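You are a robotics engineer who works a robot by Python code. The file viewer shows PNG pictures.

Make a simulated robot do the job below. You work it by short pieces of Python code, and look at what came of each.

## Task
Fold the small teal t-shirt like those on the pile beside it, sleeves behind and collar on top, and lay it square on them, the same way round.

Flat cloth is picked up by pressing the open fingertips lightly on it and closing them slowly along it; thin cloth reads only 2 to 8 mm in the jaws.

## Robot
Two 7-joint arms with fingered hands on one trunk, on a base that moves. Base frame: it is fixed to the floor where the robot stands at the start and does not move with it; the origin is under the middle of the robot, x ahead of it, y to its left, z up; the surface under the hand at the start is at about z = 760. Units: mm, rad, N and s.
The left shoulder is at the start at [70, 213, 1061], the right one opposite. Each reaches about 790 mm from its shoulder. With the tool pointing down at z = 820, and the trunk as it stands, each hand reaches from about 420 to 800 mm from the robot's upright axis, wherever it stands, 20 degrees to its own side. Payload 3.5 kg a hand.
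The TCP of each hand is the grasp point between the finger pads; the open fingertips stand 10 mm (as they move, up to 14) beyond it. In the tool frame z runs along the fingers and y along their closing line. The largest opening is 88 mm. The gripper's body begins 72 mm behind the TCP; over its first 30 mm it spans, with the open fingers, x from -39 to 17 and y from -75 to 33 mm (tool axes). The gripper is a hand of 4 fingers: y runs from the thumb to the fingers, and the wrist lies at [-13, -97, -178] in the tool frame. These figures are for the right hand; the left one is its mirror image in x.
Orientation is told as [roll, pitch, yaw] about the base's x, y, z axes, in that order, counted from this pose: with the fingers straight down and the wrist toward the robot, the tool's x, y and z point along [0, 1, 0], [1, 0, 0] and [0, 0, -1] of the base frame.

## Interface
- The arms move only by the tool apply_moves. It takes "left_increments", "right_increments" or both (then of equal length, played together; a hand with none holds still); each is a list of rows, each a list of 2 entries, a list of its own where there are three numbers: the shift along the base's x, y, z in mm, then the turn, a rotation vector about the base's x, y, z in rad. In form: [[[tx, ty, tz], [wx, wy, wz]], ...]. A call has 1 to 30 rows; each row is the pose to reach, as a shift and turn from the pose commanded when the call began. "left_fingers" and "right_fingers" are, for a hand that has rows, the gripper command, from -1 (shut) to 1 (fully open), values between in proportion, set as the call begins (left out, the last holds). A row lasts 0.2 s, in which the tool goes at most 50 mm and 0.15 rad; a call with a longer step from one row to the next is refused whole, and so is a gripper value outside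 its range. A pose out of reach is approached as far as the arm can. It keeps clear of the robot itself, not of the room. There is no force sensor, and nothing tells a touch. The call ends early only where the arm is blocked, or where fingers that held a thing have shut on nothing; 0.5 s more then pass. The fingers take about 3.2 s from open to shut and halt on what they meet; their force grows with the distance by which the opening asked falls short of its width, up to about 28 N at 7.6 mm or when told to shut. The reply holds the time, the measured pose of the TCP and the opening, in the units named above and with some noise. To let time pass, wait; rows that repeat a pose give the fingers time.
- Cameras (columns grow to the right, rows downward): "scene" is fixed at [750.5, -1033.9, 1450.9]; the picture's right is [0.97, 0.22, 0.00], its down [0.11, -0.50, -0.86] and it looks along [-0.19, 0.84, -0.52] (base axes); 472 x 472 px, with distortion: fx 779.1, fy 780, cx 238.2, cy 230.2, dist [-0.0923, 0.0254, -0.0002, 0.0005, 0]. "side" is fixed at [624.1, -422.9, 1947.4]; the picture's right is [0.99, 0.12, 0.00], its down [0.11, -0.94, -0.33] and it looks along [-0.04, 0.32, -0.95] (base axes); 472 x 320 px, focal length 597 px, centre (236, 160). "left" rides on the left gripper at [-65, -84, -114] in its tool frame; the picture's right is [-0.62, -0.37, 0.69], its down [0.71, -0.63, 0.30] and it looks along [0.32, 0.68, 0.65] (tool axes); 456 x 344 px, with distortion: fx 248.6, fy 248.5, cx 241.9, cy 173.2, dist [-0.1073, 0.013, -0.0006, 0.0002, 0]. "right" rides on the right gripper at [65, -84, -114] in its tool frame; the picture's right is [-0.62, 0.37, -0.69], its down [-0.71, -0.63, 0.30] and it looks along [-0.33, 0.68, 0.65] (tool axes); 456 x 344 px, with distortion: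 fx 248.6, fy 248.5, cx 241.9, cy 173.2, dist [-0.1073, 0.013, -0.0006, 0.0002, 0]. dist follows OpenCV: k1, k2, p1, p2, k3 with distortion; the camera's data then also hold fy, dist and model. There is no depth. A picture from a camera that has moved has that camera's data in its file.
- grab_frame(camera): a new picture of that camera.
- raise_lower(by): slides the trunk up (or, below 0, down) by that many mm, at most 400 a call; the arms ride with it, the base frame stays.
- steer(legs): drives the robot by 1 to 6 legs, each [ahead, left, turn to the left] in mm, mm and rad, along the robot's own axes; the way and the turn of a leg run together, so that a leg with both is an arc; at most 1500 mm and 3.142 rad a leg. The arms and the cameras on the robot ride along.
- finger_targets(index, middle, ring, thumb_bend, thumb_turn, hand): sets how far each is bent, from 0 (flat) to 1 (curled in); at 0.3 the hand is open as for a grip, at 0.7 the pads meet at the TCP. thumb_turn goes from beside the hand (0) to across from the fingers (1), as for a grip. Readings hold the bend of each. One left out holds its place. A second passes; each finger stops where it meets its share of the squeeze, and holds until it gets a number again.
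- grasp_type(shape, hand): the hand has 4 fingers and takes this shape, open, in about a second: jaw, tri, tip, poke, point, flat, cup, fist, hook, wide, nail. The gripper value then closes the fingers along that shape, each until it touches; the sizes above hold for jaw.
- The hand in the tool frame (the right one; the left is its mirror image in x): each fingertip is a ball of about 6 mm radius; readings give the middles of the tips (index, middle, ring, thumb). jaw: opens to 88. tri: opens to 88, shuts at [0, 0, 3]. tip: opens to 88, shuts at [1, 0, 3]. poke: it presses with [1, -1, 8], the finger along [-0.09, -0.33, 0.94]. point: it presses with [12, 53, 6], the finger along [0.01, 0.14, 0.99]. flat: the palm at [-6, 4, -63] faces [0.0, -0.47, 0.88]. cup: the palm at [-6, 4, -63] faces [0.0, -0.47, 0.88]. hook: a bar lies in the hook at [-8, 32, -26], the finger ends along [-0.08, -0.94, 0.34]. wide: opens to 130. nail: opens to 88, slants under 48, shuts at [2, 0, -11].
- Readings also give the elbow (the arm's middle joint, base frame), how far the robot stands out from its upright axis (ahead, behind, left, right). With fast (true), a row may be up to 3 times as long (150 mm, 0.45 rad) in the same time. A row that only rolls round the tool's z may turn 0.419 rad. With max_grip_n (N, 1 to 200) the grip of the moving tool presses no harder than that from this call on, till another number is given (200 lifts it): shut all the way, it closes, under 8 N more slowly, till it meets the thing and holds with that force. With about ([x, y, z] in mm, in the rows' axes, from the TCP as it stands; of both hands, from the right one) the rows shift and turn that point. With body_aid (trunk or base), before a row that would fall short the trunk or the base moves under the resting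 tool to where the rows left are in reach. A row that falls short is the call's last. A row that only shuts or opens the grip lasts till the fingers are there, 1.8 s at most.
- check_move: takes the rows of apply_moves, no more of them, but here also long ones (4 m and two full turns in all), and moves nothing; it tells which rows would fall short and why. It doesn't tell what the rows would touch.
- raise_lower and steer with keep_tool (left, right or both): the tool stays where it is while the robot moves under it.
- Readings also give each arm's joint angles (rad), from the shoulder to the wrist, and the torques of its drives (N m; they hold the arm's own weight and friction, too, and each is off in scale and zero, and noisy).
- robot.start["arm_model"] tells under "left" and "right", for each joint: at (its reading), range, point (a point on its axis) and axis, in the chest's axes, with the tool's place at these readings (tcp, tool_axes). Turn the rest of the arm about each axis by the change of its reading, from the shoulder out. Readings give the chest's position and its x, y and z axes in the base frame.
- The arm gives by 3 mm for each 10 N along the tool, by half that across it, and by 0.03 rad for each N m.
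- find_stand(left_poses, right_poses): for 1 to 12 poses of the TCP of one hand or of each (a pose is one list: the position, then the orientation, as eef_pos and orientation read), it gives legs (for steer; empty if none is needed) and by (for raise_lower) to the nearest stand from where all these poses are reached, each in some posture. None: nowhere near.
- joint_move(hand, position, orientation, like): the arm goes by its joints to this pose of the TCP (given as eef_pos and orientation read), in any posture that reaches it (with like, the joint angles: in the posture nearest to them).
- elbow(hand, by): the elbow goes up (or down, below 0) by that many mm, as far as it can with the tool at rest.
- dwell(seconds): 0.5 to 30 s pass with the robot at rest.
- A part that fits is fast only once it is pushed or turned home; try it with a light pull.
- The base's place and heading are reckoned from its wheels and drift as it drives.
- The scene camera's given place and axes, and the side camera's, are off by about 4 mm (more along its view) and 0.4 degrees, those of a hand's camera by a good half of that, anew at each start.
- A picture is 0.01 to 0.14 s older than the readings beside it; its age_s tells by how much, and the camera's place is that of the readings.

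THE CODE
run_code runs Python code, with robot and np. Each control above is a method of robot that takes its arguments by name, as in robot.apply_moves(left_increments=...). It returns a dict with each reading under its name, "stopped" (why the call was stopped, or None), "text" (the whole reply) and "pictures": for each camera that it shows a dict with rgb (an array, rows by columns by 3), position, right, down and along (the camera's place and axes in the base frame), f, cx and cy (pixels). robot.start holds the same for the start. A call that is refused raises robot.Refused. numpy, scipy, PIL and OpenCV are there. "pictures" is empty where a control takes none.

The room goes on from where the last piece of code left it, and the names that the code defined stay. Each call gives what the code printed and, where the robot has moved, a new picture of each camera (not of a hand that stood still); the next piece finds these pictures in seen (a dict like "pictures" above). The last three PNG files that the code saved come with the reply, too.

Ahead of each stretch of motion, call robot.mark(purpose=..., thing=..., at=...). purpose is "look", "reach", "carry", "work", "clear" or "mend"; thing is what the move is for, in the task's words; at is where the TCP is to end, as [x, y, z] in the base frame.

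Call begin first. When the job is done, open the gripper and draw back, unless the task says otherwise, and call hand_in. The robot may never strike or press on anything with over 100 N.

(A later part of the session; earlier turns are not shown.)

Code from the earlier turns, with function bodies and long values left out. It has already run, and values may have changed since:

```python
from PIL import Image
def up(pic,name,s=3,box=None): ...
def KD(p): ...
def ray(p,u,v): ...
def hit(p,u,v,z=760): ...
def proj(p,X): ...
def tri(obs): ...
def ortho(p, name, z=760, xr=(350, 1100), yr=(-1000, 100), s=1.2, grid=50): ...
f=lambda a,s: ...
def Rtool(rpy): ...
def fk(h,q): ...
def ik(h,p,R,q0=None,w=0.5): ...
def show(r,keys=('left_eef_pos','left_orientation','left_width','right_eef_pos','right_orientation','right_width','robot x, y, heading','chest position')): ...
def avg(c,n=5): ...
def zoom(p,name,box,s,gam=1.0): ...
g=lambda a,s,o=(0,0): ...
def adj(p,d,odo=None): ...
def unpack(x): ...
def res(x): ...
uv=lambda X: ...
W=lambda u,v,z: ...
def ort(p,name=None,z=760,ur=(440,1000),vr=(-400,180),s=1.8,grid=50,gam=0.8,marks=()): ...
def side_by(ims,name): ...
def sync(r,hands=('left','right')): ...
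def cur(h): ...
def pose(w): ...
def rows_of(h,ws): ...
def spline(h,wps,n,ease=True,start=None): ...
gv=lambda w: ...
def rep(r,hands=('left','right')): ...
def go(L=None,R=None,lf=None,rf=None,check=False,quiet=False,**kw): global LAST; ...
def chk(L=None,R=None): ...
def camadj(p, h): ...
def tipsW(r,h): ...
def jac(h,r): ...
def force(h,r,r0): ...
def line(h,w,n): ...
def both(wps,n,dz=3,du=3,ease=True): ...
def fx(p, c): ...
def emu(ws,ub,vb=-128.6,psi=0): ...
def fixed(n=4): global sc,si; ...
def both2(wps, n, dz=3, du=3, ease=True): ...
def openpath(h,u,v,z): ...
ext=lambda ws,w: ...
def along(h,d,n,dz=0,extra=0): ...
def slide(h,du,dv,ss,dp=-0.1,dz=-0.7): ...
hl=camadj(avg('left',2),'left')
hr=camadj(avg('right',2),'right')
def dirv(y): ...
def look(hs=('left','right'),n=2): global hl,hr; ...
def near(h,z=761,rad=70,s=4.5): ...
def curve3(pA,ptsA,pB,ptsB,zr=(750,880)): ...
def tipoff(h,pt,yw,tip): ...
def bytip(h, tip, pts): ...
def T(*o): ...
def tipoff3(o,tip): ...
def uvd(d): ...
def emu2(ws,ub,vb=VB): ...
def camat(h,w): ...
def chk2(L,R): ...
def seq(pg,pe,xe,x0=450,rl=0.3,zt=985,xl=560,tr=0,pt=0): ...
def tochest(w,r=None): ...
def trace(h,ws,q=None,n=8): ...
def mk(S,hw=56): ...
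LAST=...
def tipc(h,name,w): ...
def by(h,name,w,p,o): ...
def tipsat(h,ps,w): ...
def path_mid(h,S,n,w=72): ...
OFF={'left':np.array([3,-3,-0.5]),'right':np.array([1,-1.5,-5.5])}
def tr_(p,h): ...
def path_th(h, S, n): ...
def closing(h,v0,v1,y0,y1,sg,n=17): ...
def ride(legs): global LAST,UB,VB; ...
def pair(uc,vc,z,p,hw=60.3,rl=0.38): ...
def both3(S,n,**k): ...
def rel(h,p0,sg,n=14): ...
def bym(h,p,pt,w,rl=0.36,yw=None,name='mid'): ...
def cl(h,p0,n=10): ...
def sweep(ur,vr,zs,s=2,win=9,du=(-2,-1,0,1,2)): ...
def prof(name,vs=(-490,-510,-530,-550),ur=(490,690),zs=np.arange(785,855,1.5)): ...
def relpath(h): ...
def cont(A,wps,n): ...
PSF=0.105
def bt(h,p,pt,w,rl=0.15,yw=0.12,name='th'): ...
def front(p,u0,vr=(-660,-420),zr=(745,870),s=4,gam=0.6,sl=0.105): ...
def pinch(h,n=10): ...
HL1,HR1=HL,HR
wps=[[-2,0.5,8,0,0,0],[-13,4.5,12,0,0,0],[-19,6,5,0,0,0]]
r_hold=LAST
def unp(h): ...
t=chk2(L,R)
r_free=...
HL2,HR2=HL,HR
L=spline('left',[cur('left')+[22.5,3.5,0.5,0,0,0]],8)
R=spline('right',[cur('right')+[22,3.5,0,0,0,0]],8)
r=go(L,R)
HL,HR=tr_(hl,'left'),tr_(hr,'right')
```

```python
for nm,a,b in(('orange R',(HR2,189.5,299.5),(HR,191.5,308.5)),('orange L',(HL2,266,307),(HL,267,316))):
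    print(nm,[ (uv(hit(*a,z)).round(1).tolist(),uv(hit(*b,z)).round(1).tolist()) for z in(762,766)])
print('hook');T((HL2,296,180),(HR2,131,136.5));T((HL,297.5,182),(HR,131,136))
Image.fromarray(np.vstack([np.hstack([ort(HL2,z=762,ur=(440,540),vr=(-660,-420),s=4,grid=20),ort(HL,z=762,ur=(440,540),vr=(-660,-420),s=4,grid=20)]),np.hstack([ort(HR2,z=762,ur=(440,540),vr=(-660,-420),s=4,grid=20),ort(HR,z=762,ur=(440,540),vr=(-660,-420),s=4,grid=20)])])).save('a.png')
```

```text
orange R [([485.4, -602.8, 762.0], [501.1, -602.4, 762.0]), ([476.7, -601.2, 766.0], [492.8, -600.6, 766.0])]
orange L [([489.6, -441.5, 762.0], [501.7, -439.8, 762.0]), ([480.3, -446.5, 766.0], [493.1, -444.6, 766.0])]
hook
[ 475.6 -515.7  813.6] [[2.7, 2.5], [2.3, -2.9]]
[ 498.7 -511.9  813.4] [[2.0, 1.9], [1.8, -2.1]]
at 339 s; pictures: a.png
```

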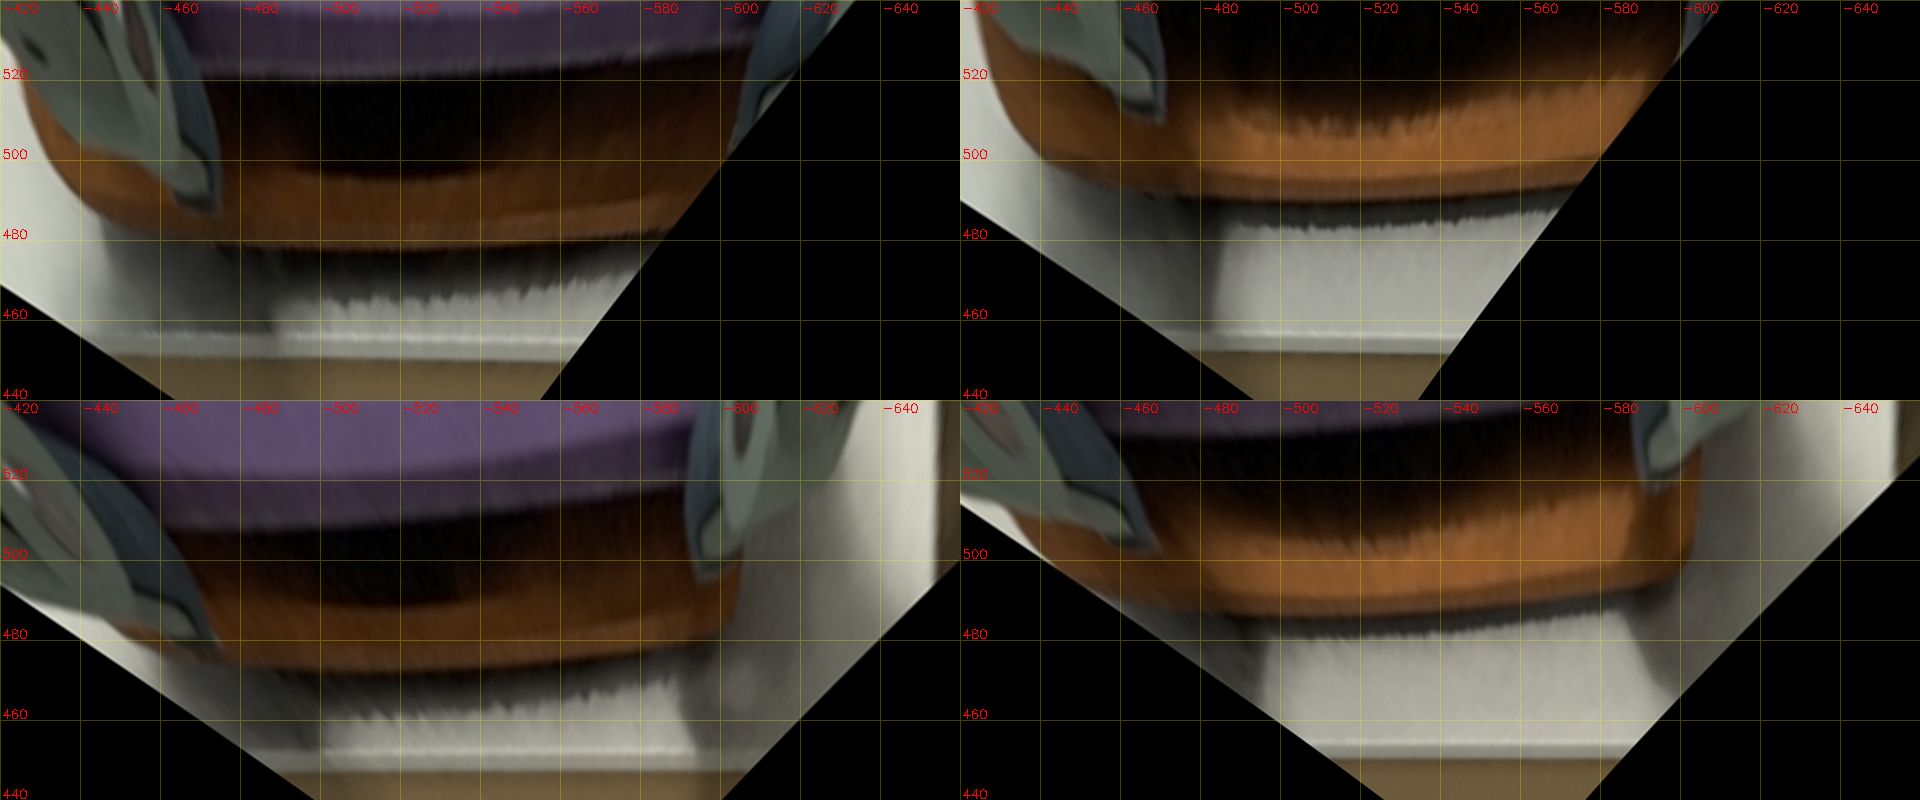

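```python
P_=[pair(500,-530,905,0.05,66,0.3),pair(560,-526,935,0.45,74)]
out={}
for k,h in enumerate(('left','right')):
    c=cur(h)
    a=c+[-14,-1,3,0,0,0];b=c+[-24,0,38,0,0.22,0]
    out[h]=spline(h,[a,b,P_[0][k],P_[1][k]],22)
L,R=out['left'],out['right']
t=chk2(L,R);print(t)
for a,b in list(zip(L,R))[::2]:
    print(a.round(2),'cam',np.linalg.norm(camat('left',a)+OFF['left']-camat('right',b)-OFF['right']).round(0),(tipsat('left',a,64)+OFF['left'])[[2,3]][:,[0,2]].round(0).tolist(),(tipsat('right',b,64)+OFF['right'])[[2,3]][:,[0,2]].round(0).tolist())
```

```text
every row is in reach
[ 493.37 -475.76  814.85   -0.15   -0.85   -0.01] cam 52.0 [[525.0, 841.0], [473.0, 784.0]] [[539.0, 840.0], [484.0, 784.0]]
[ 484.83 -475.78  825.58   -0.15   -0.81   -0.01] cam 52.0 [[517.0, 850.0], [463.0, 796.0]] [[532.0, 850.0], [474.0, 796.0]]
[ 480.55 -475.15  846.42   -0.15   -0.67   -0.01] cam 51.0 [[516.0, 867.0], [455.0, 821.0]] [[531.0, 866.0], [466.0, 820.0]]
[ 480.69 -474.13  861.41   -0.16   -0.53   -0.01] cam 50.0 [[519.0, 877.0], [452.0, 840.0]] [[533.0, 877.0], [463.0, 840.0]]
[ 482.63 -472.41  874.11   -0.18   -0.38    0.01] cam 50.0 [[523.0, 884.0], [451.0, 858.0]] [[537.0, 883.0], [462.0, 857.0]]
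[ 486.29 -470.04  885.32   -0.23   -0.22    0.04] cam 55.0 [[527.0, 888.0], [452.0, 874.0]] [[540.0, 888.0], [463.0, 874.0]]
[ 491.46 -467.21  895.94   -0.27   -0.06    0.06] cam 64.0 [[532.0, 892.0], [456.0, 891.0]] [[544.0, 891.0], [466.0, 891.0]]
[ 498.07 -464.18  906.94   -0.31    0.09    0.07] cam 77.0 [[537.0, 896.0], [463.0, 908.0]] [[549.0, 896.0], [472.0, 907.0]]
[ 513.57 -460.61  917.13   -0.33    0.22    0.07] cam 89.0 [[551.0, 901.0], [479.0, 923.0]] [[563.0, 901.0], [488.0, 923.0]]
[ 532.91 -457.03  925.54   -0.36    0.33    0.07] cam 99.0 [[568.0, 905.0], [499.0, 936.0]] [[581.0, 905.0], [509.0, 936.0]]
[ 549.33 -454.09  931.87   -0.37    0.42    0.07] cam 107.0 [[582.0, 908.0], [517.0, 945.0]] [[596.0, 908.0], [527.0, 945.0]]
at 339 s; pictures: scene, side
```

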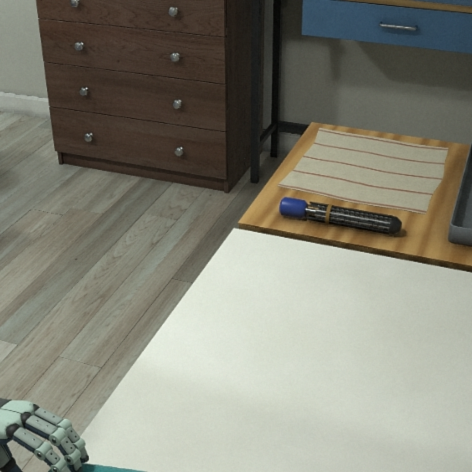

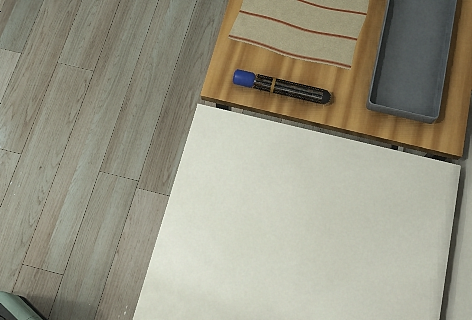

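```python
b_=np.sin(np.pi*np.arange(1,23)/22)*5
L[:,1]+=b_;R[:,1]-=b_
robot.mark(purpose='clear',thing='teal t-shirt',at=[float(x) for x in W(*L[-1][:3])])
r=go(L,R,1,1)
look(n=3);HL,HR=tr_(hl,'left'),tr_(hr,'right')
side_by([zoom(HL,None,(0,0,456,344),2,0.8),zoom(HR,None,(0,0,456,344),2,0.8)],'a.png')
side_by([ort(HL,z=803,ur=(440,730),vr=(-680,-380),s=2.8),ort(HR,z=803,ur=(440,730),vr=(-680,-380),s=2.8)],'b.png')
print(uv(HL['position']),uv(HR['position']))
```

```text
t 343.9 stopped: None chest z 1060.4
  left meas [ 553.2 -453.1  937. ] [-0.381  0.441  0.058] err [-2.3 -0.2  2.8] w 81.2 tq [17.32, 0.81, 3.53, -2.24, -0.7, 0.11, 0.05] 
     tips [[-5.7, 49.5, 1.5], [10.6, 49.9, 2.4], [22.3, 49.6, -0.4], [-0.7, -50.3, 1.0]] bend [0.3, 0.3, 0.3, 0.34, 0.98]
  right meas [ 564.6 -598.3  940.5] [0.382 0.445 0.066] err [-3.5  2.3  1.3] w 87.9 tq [16.11, 1.02, 2.83, -4.55, -0.48, 0.15, -0.02] 
     tips [[5.1, 49.3, 2.4], [-9.5, 50.2, 3.0], [-23.0, 49.8, 0.4], [0.1, -50.3, 0.7]] bend [0.3, 0.3, 0.3, 0.33, 0.97]
[ 536.95  -474.357 1089.1  ] [ 544.687 -583.168 1087.3  ]
at 344 s; pictures: scene, right, left, side, a.png, b.png
```

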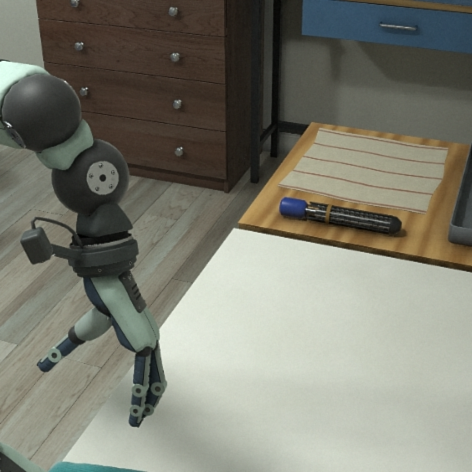

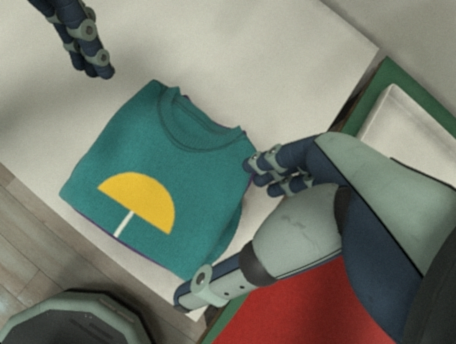

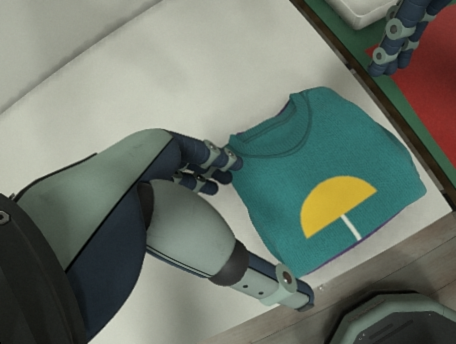

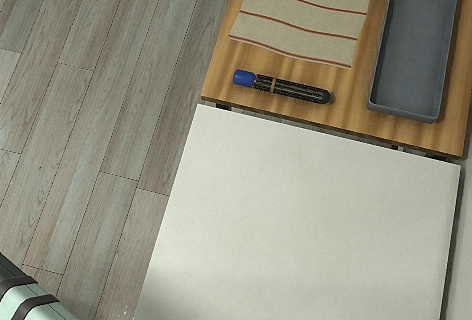

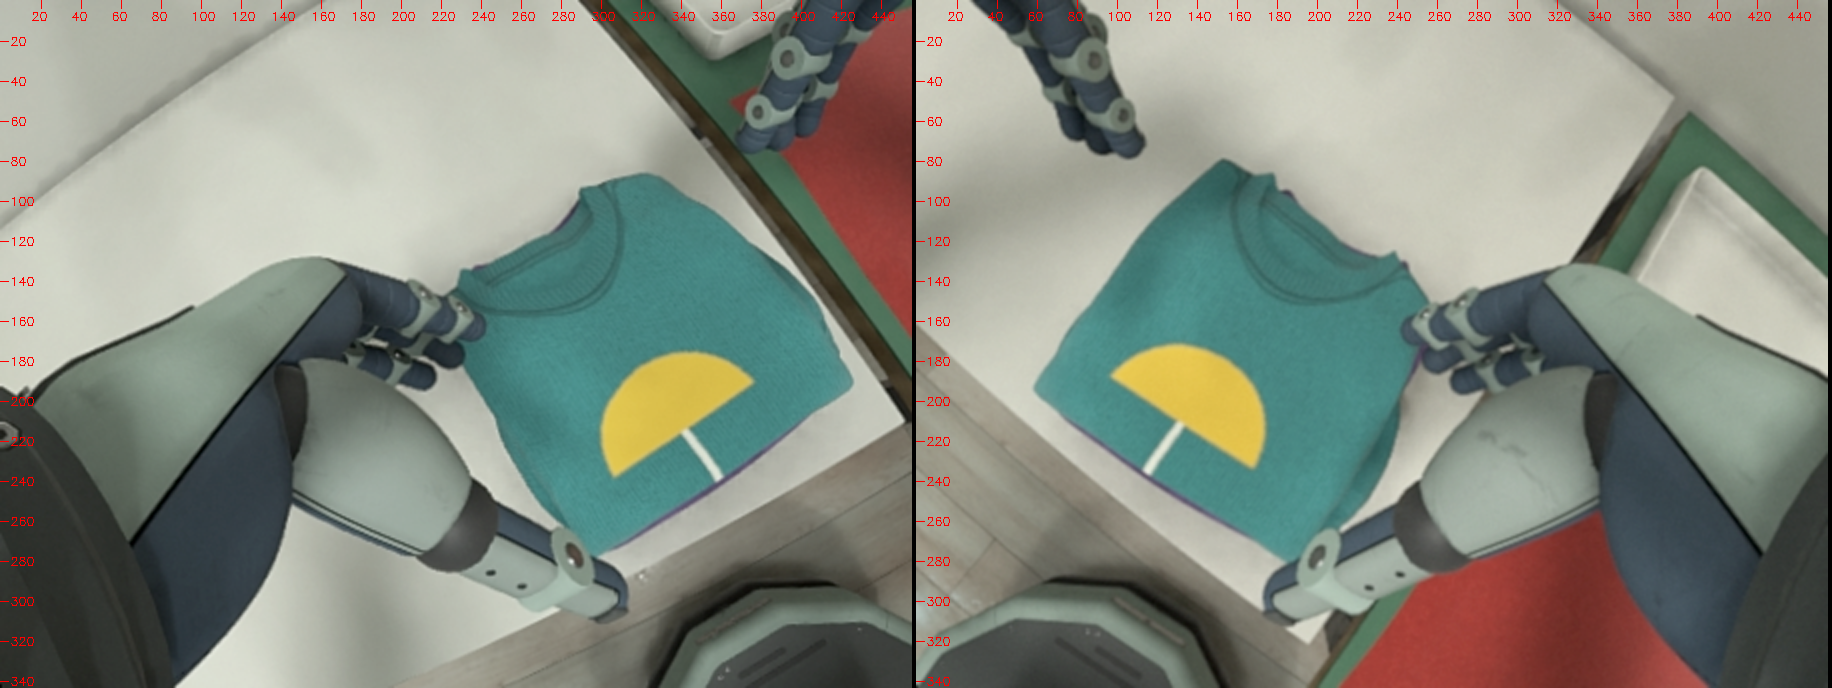

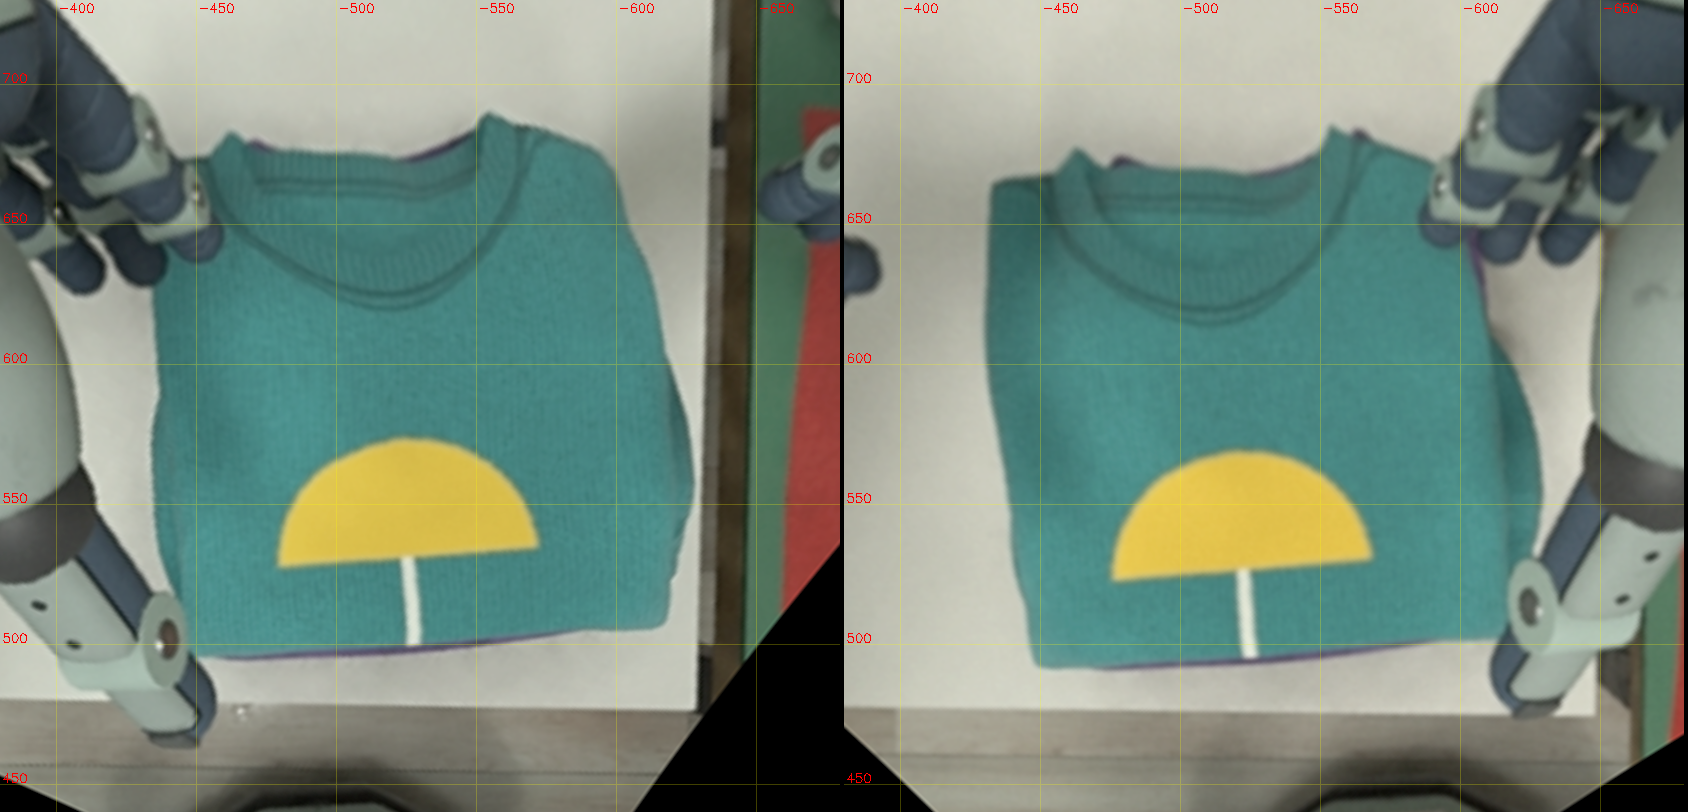

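```python
side_by([zoom(HL,None,(215,70,440,300),4,0.7),zoom(HR,None,(45,65,270,295),4,0.7)],'a.png')
print('neck L');T((HL,230,133.5),(HR,177.5,86))
print('neck R');T((HL,290,93),(HR,238,125))
print('umb L');T((HL,305.5,237),(HR,96.5,187))
print('umb R');T((HL,376,190),(HR,169,233))
print('handle fold');T((HL,359,239),(HR,114.5,235.5))
print('fold L',uv(hit(HR,59,194,808)).round(1),'fold R',uv(hit(HL,425,190,808)).round(1))
print('purple tips',uv(hit(HR,186,94.5,781)).round(1),uv(hit(HR,245,130,781)).round(1),'purple fold',uv(hit(HR,113,238,782)).round(1))
prof('c.png',vs=(-465,-500,-540,-580),zs=np.arange(780,845,1.5))
```

```text
neck L
[ 678.3 -463.1  807.4] [[1.6, 2.1], [1.2, -2.3]]
neck R
[ 684.5 -553.   808.9] [[1.2, 1.7], [1.1, -1.8]]
umb L
[ 526.9 -479.2  814.1] [[1.7, 2.2], [1.6, -2.2]]
umb R
[ 534.  -568.8  812.1] [[1.0, 1.2], [0.9, -1.4]]
handle fold
[ 499.3 -526.1  811. ] [[1.4, 1.7], [1.3, -1.8]]
fold L [ 493.9 -451.7  808. ] fold R [ 509.5 -614.   808. ]
purple tips [ 684.6 -469.6  781. ] [ 695.7 -562.1  781. ] purple fold [ 489.  -520.8  782. ]
at 344 s; pictures: a.png, c.png
```

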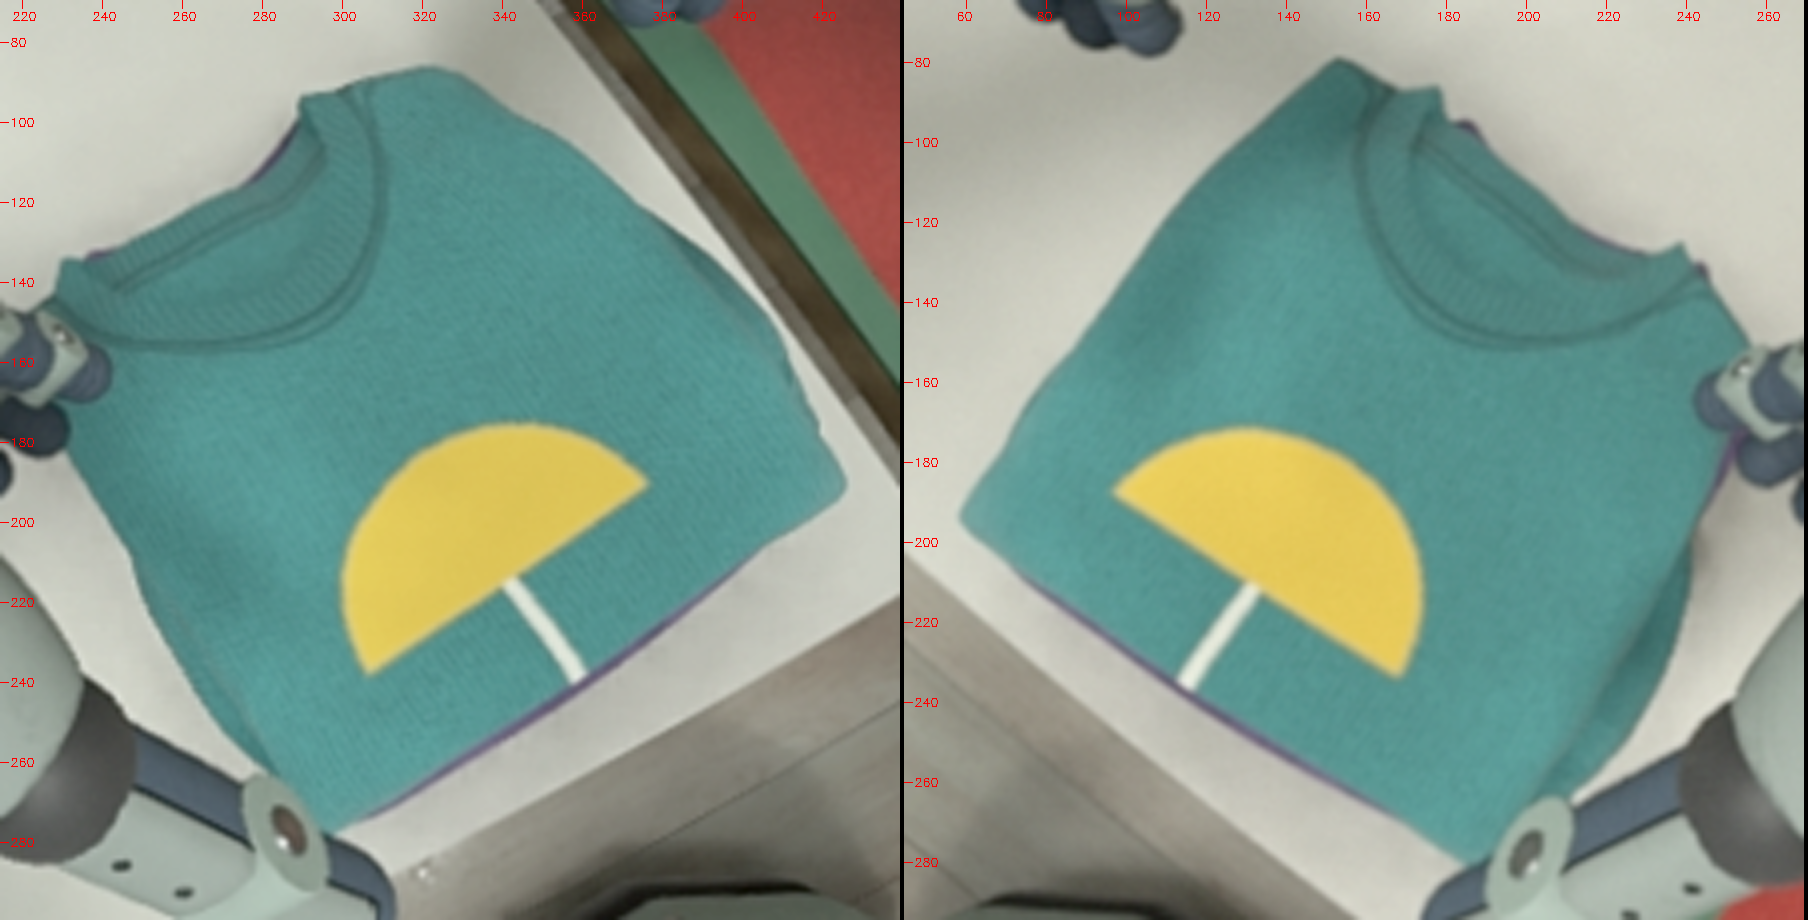

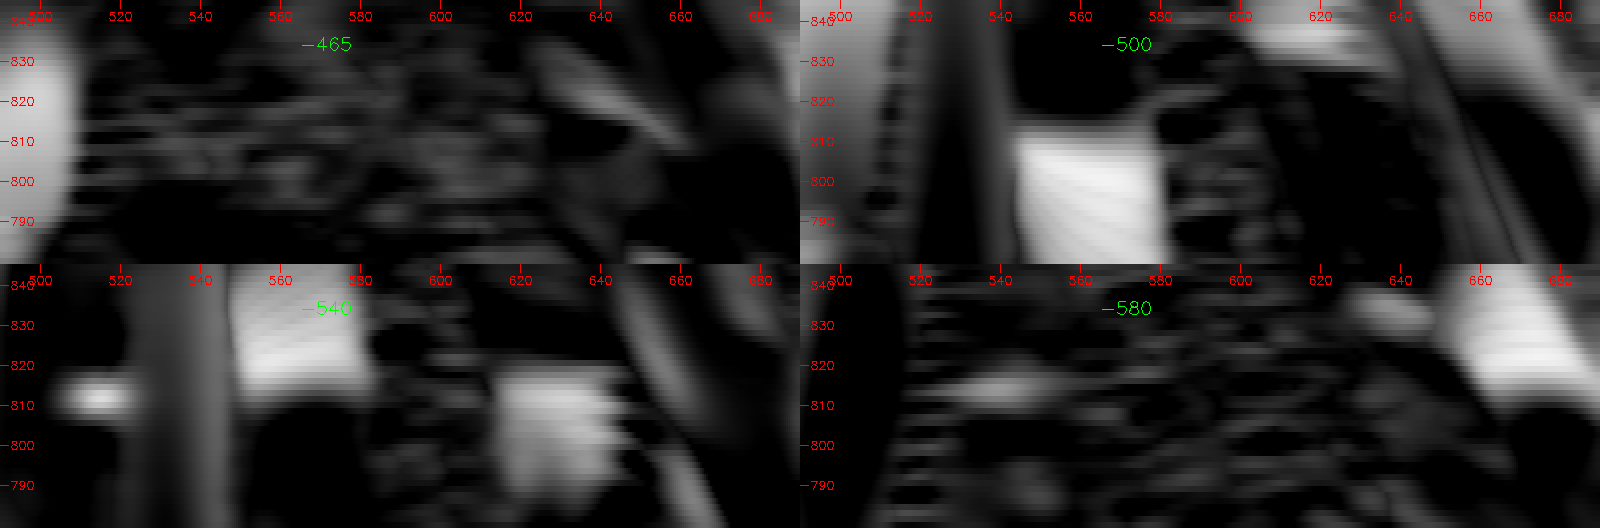

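```python
L=spline('left',[cur('left')+[-95,15,55,0,0,0]],6);R=spline('right',[cur('right')+[-95,-25,55,0,0,0]],6)
t=chk2(L,R);print(t)
if t.startswith('every'):
    robot.mark(purpose='clear',thing='teal t-shirt',at=[float(x) for x in W(*L[-1][:3])])
    r=go(L,R)
    look(n=3);HL,HR=tr_(hl,'left'),tr_(hr,'right')
    side_by([ort(HL,z=803,ur=(440,730),vr=(-680,-380),s=2.8),ort(HR,z=803,ur=(440,730),vr=(-680,-380),s=2.8)],'b.png')
```

```text
every row is in reach
t 347.6 stopped: None chest z 1061.0
  left meas [ 457.9 -436.9  991.5] [-0.375  0.443  0.064] err [-2.6  1.   2.3] w 81.2 tq [13.89, -1.21, 4.52, -3.02, -0.7, 0.07, -0.08] 
     tips [[-5.7, 49.5, 1.5], [10.6, 49.9, 2.4], [22.3, 49.6, -0.4], [-0.7, -50.3, 1.0]] bend [0.3, 0.3, 0.3, 0.34, 0.98]
  right meas [ 469.6 -624.2  996. ] [0.382 0.443 0.064] err [-3.4  1.4  1.8] w 87.9 tq [12.11, -0.55, 3.67, -4.41, -0.52, 0.1, -0.03] 
     tips [[5.1, 49.3, 2.4], [-9.5, 50.2, 3.0], [-23.0, 49.8, 0.4], [0.1, -50.3, 0.7]] bend [0.3, 0.3, 0.3, 0.33, 0.97]
at 348 s; pictures: scene, right, left, side, b.png
```

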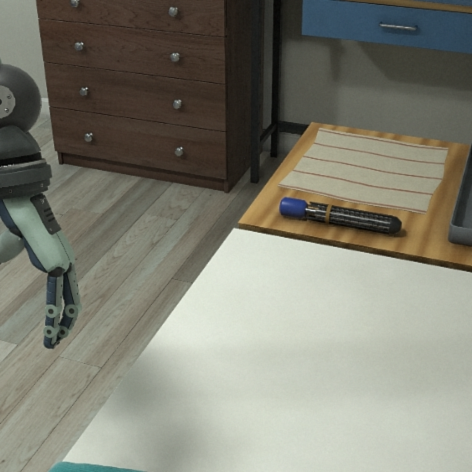

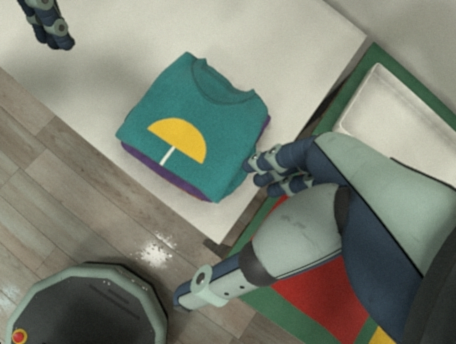

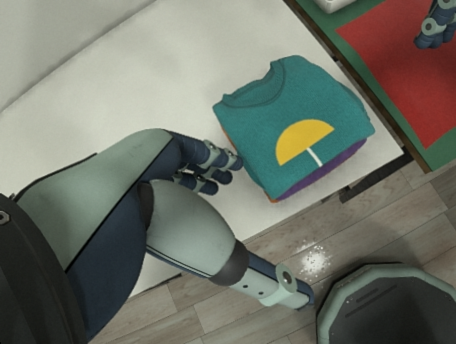

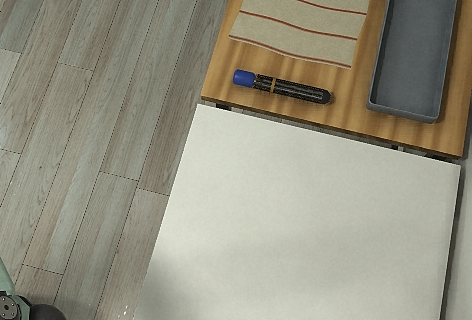

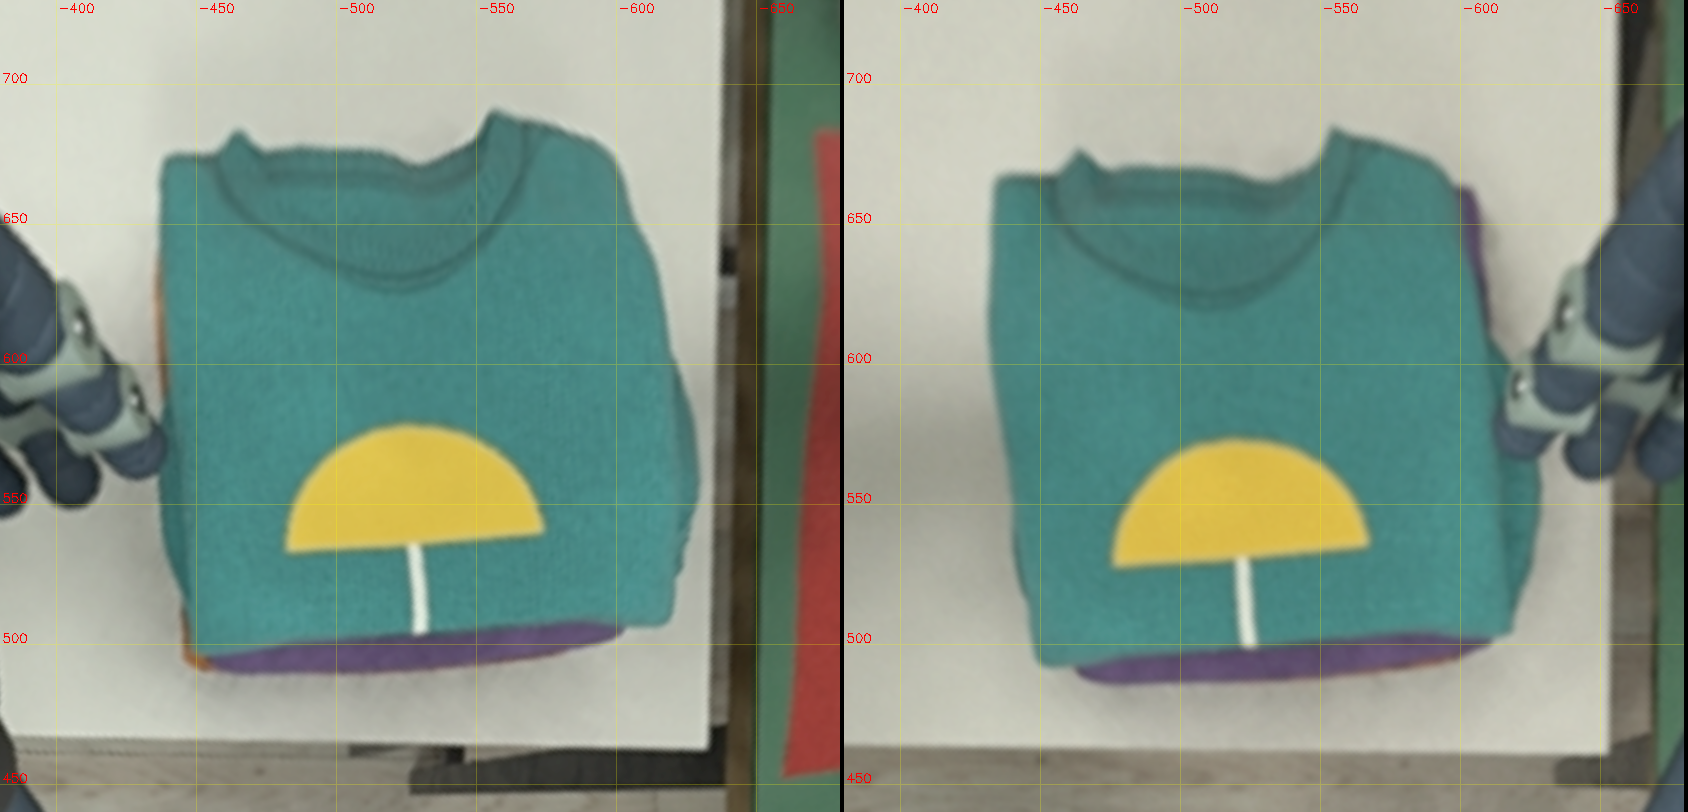

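Request:
hand_in()

```text
Handed in.
```

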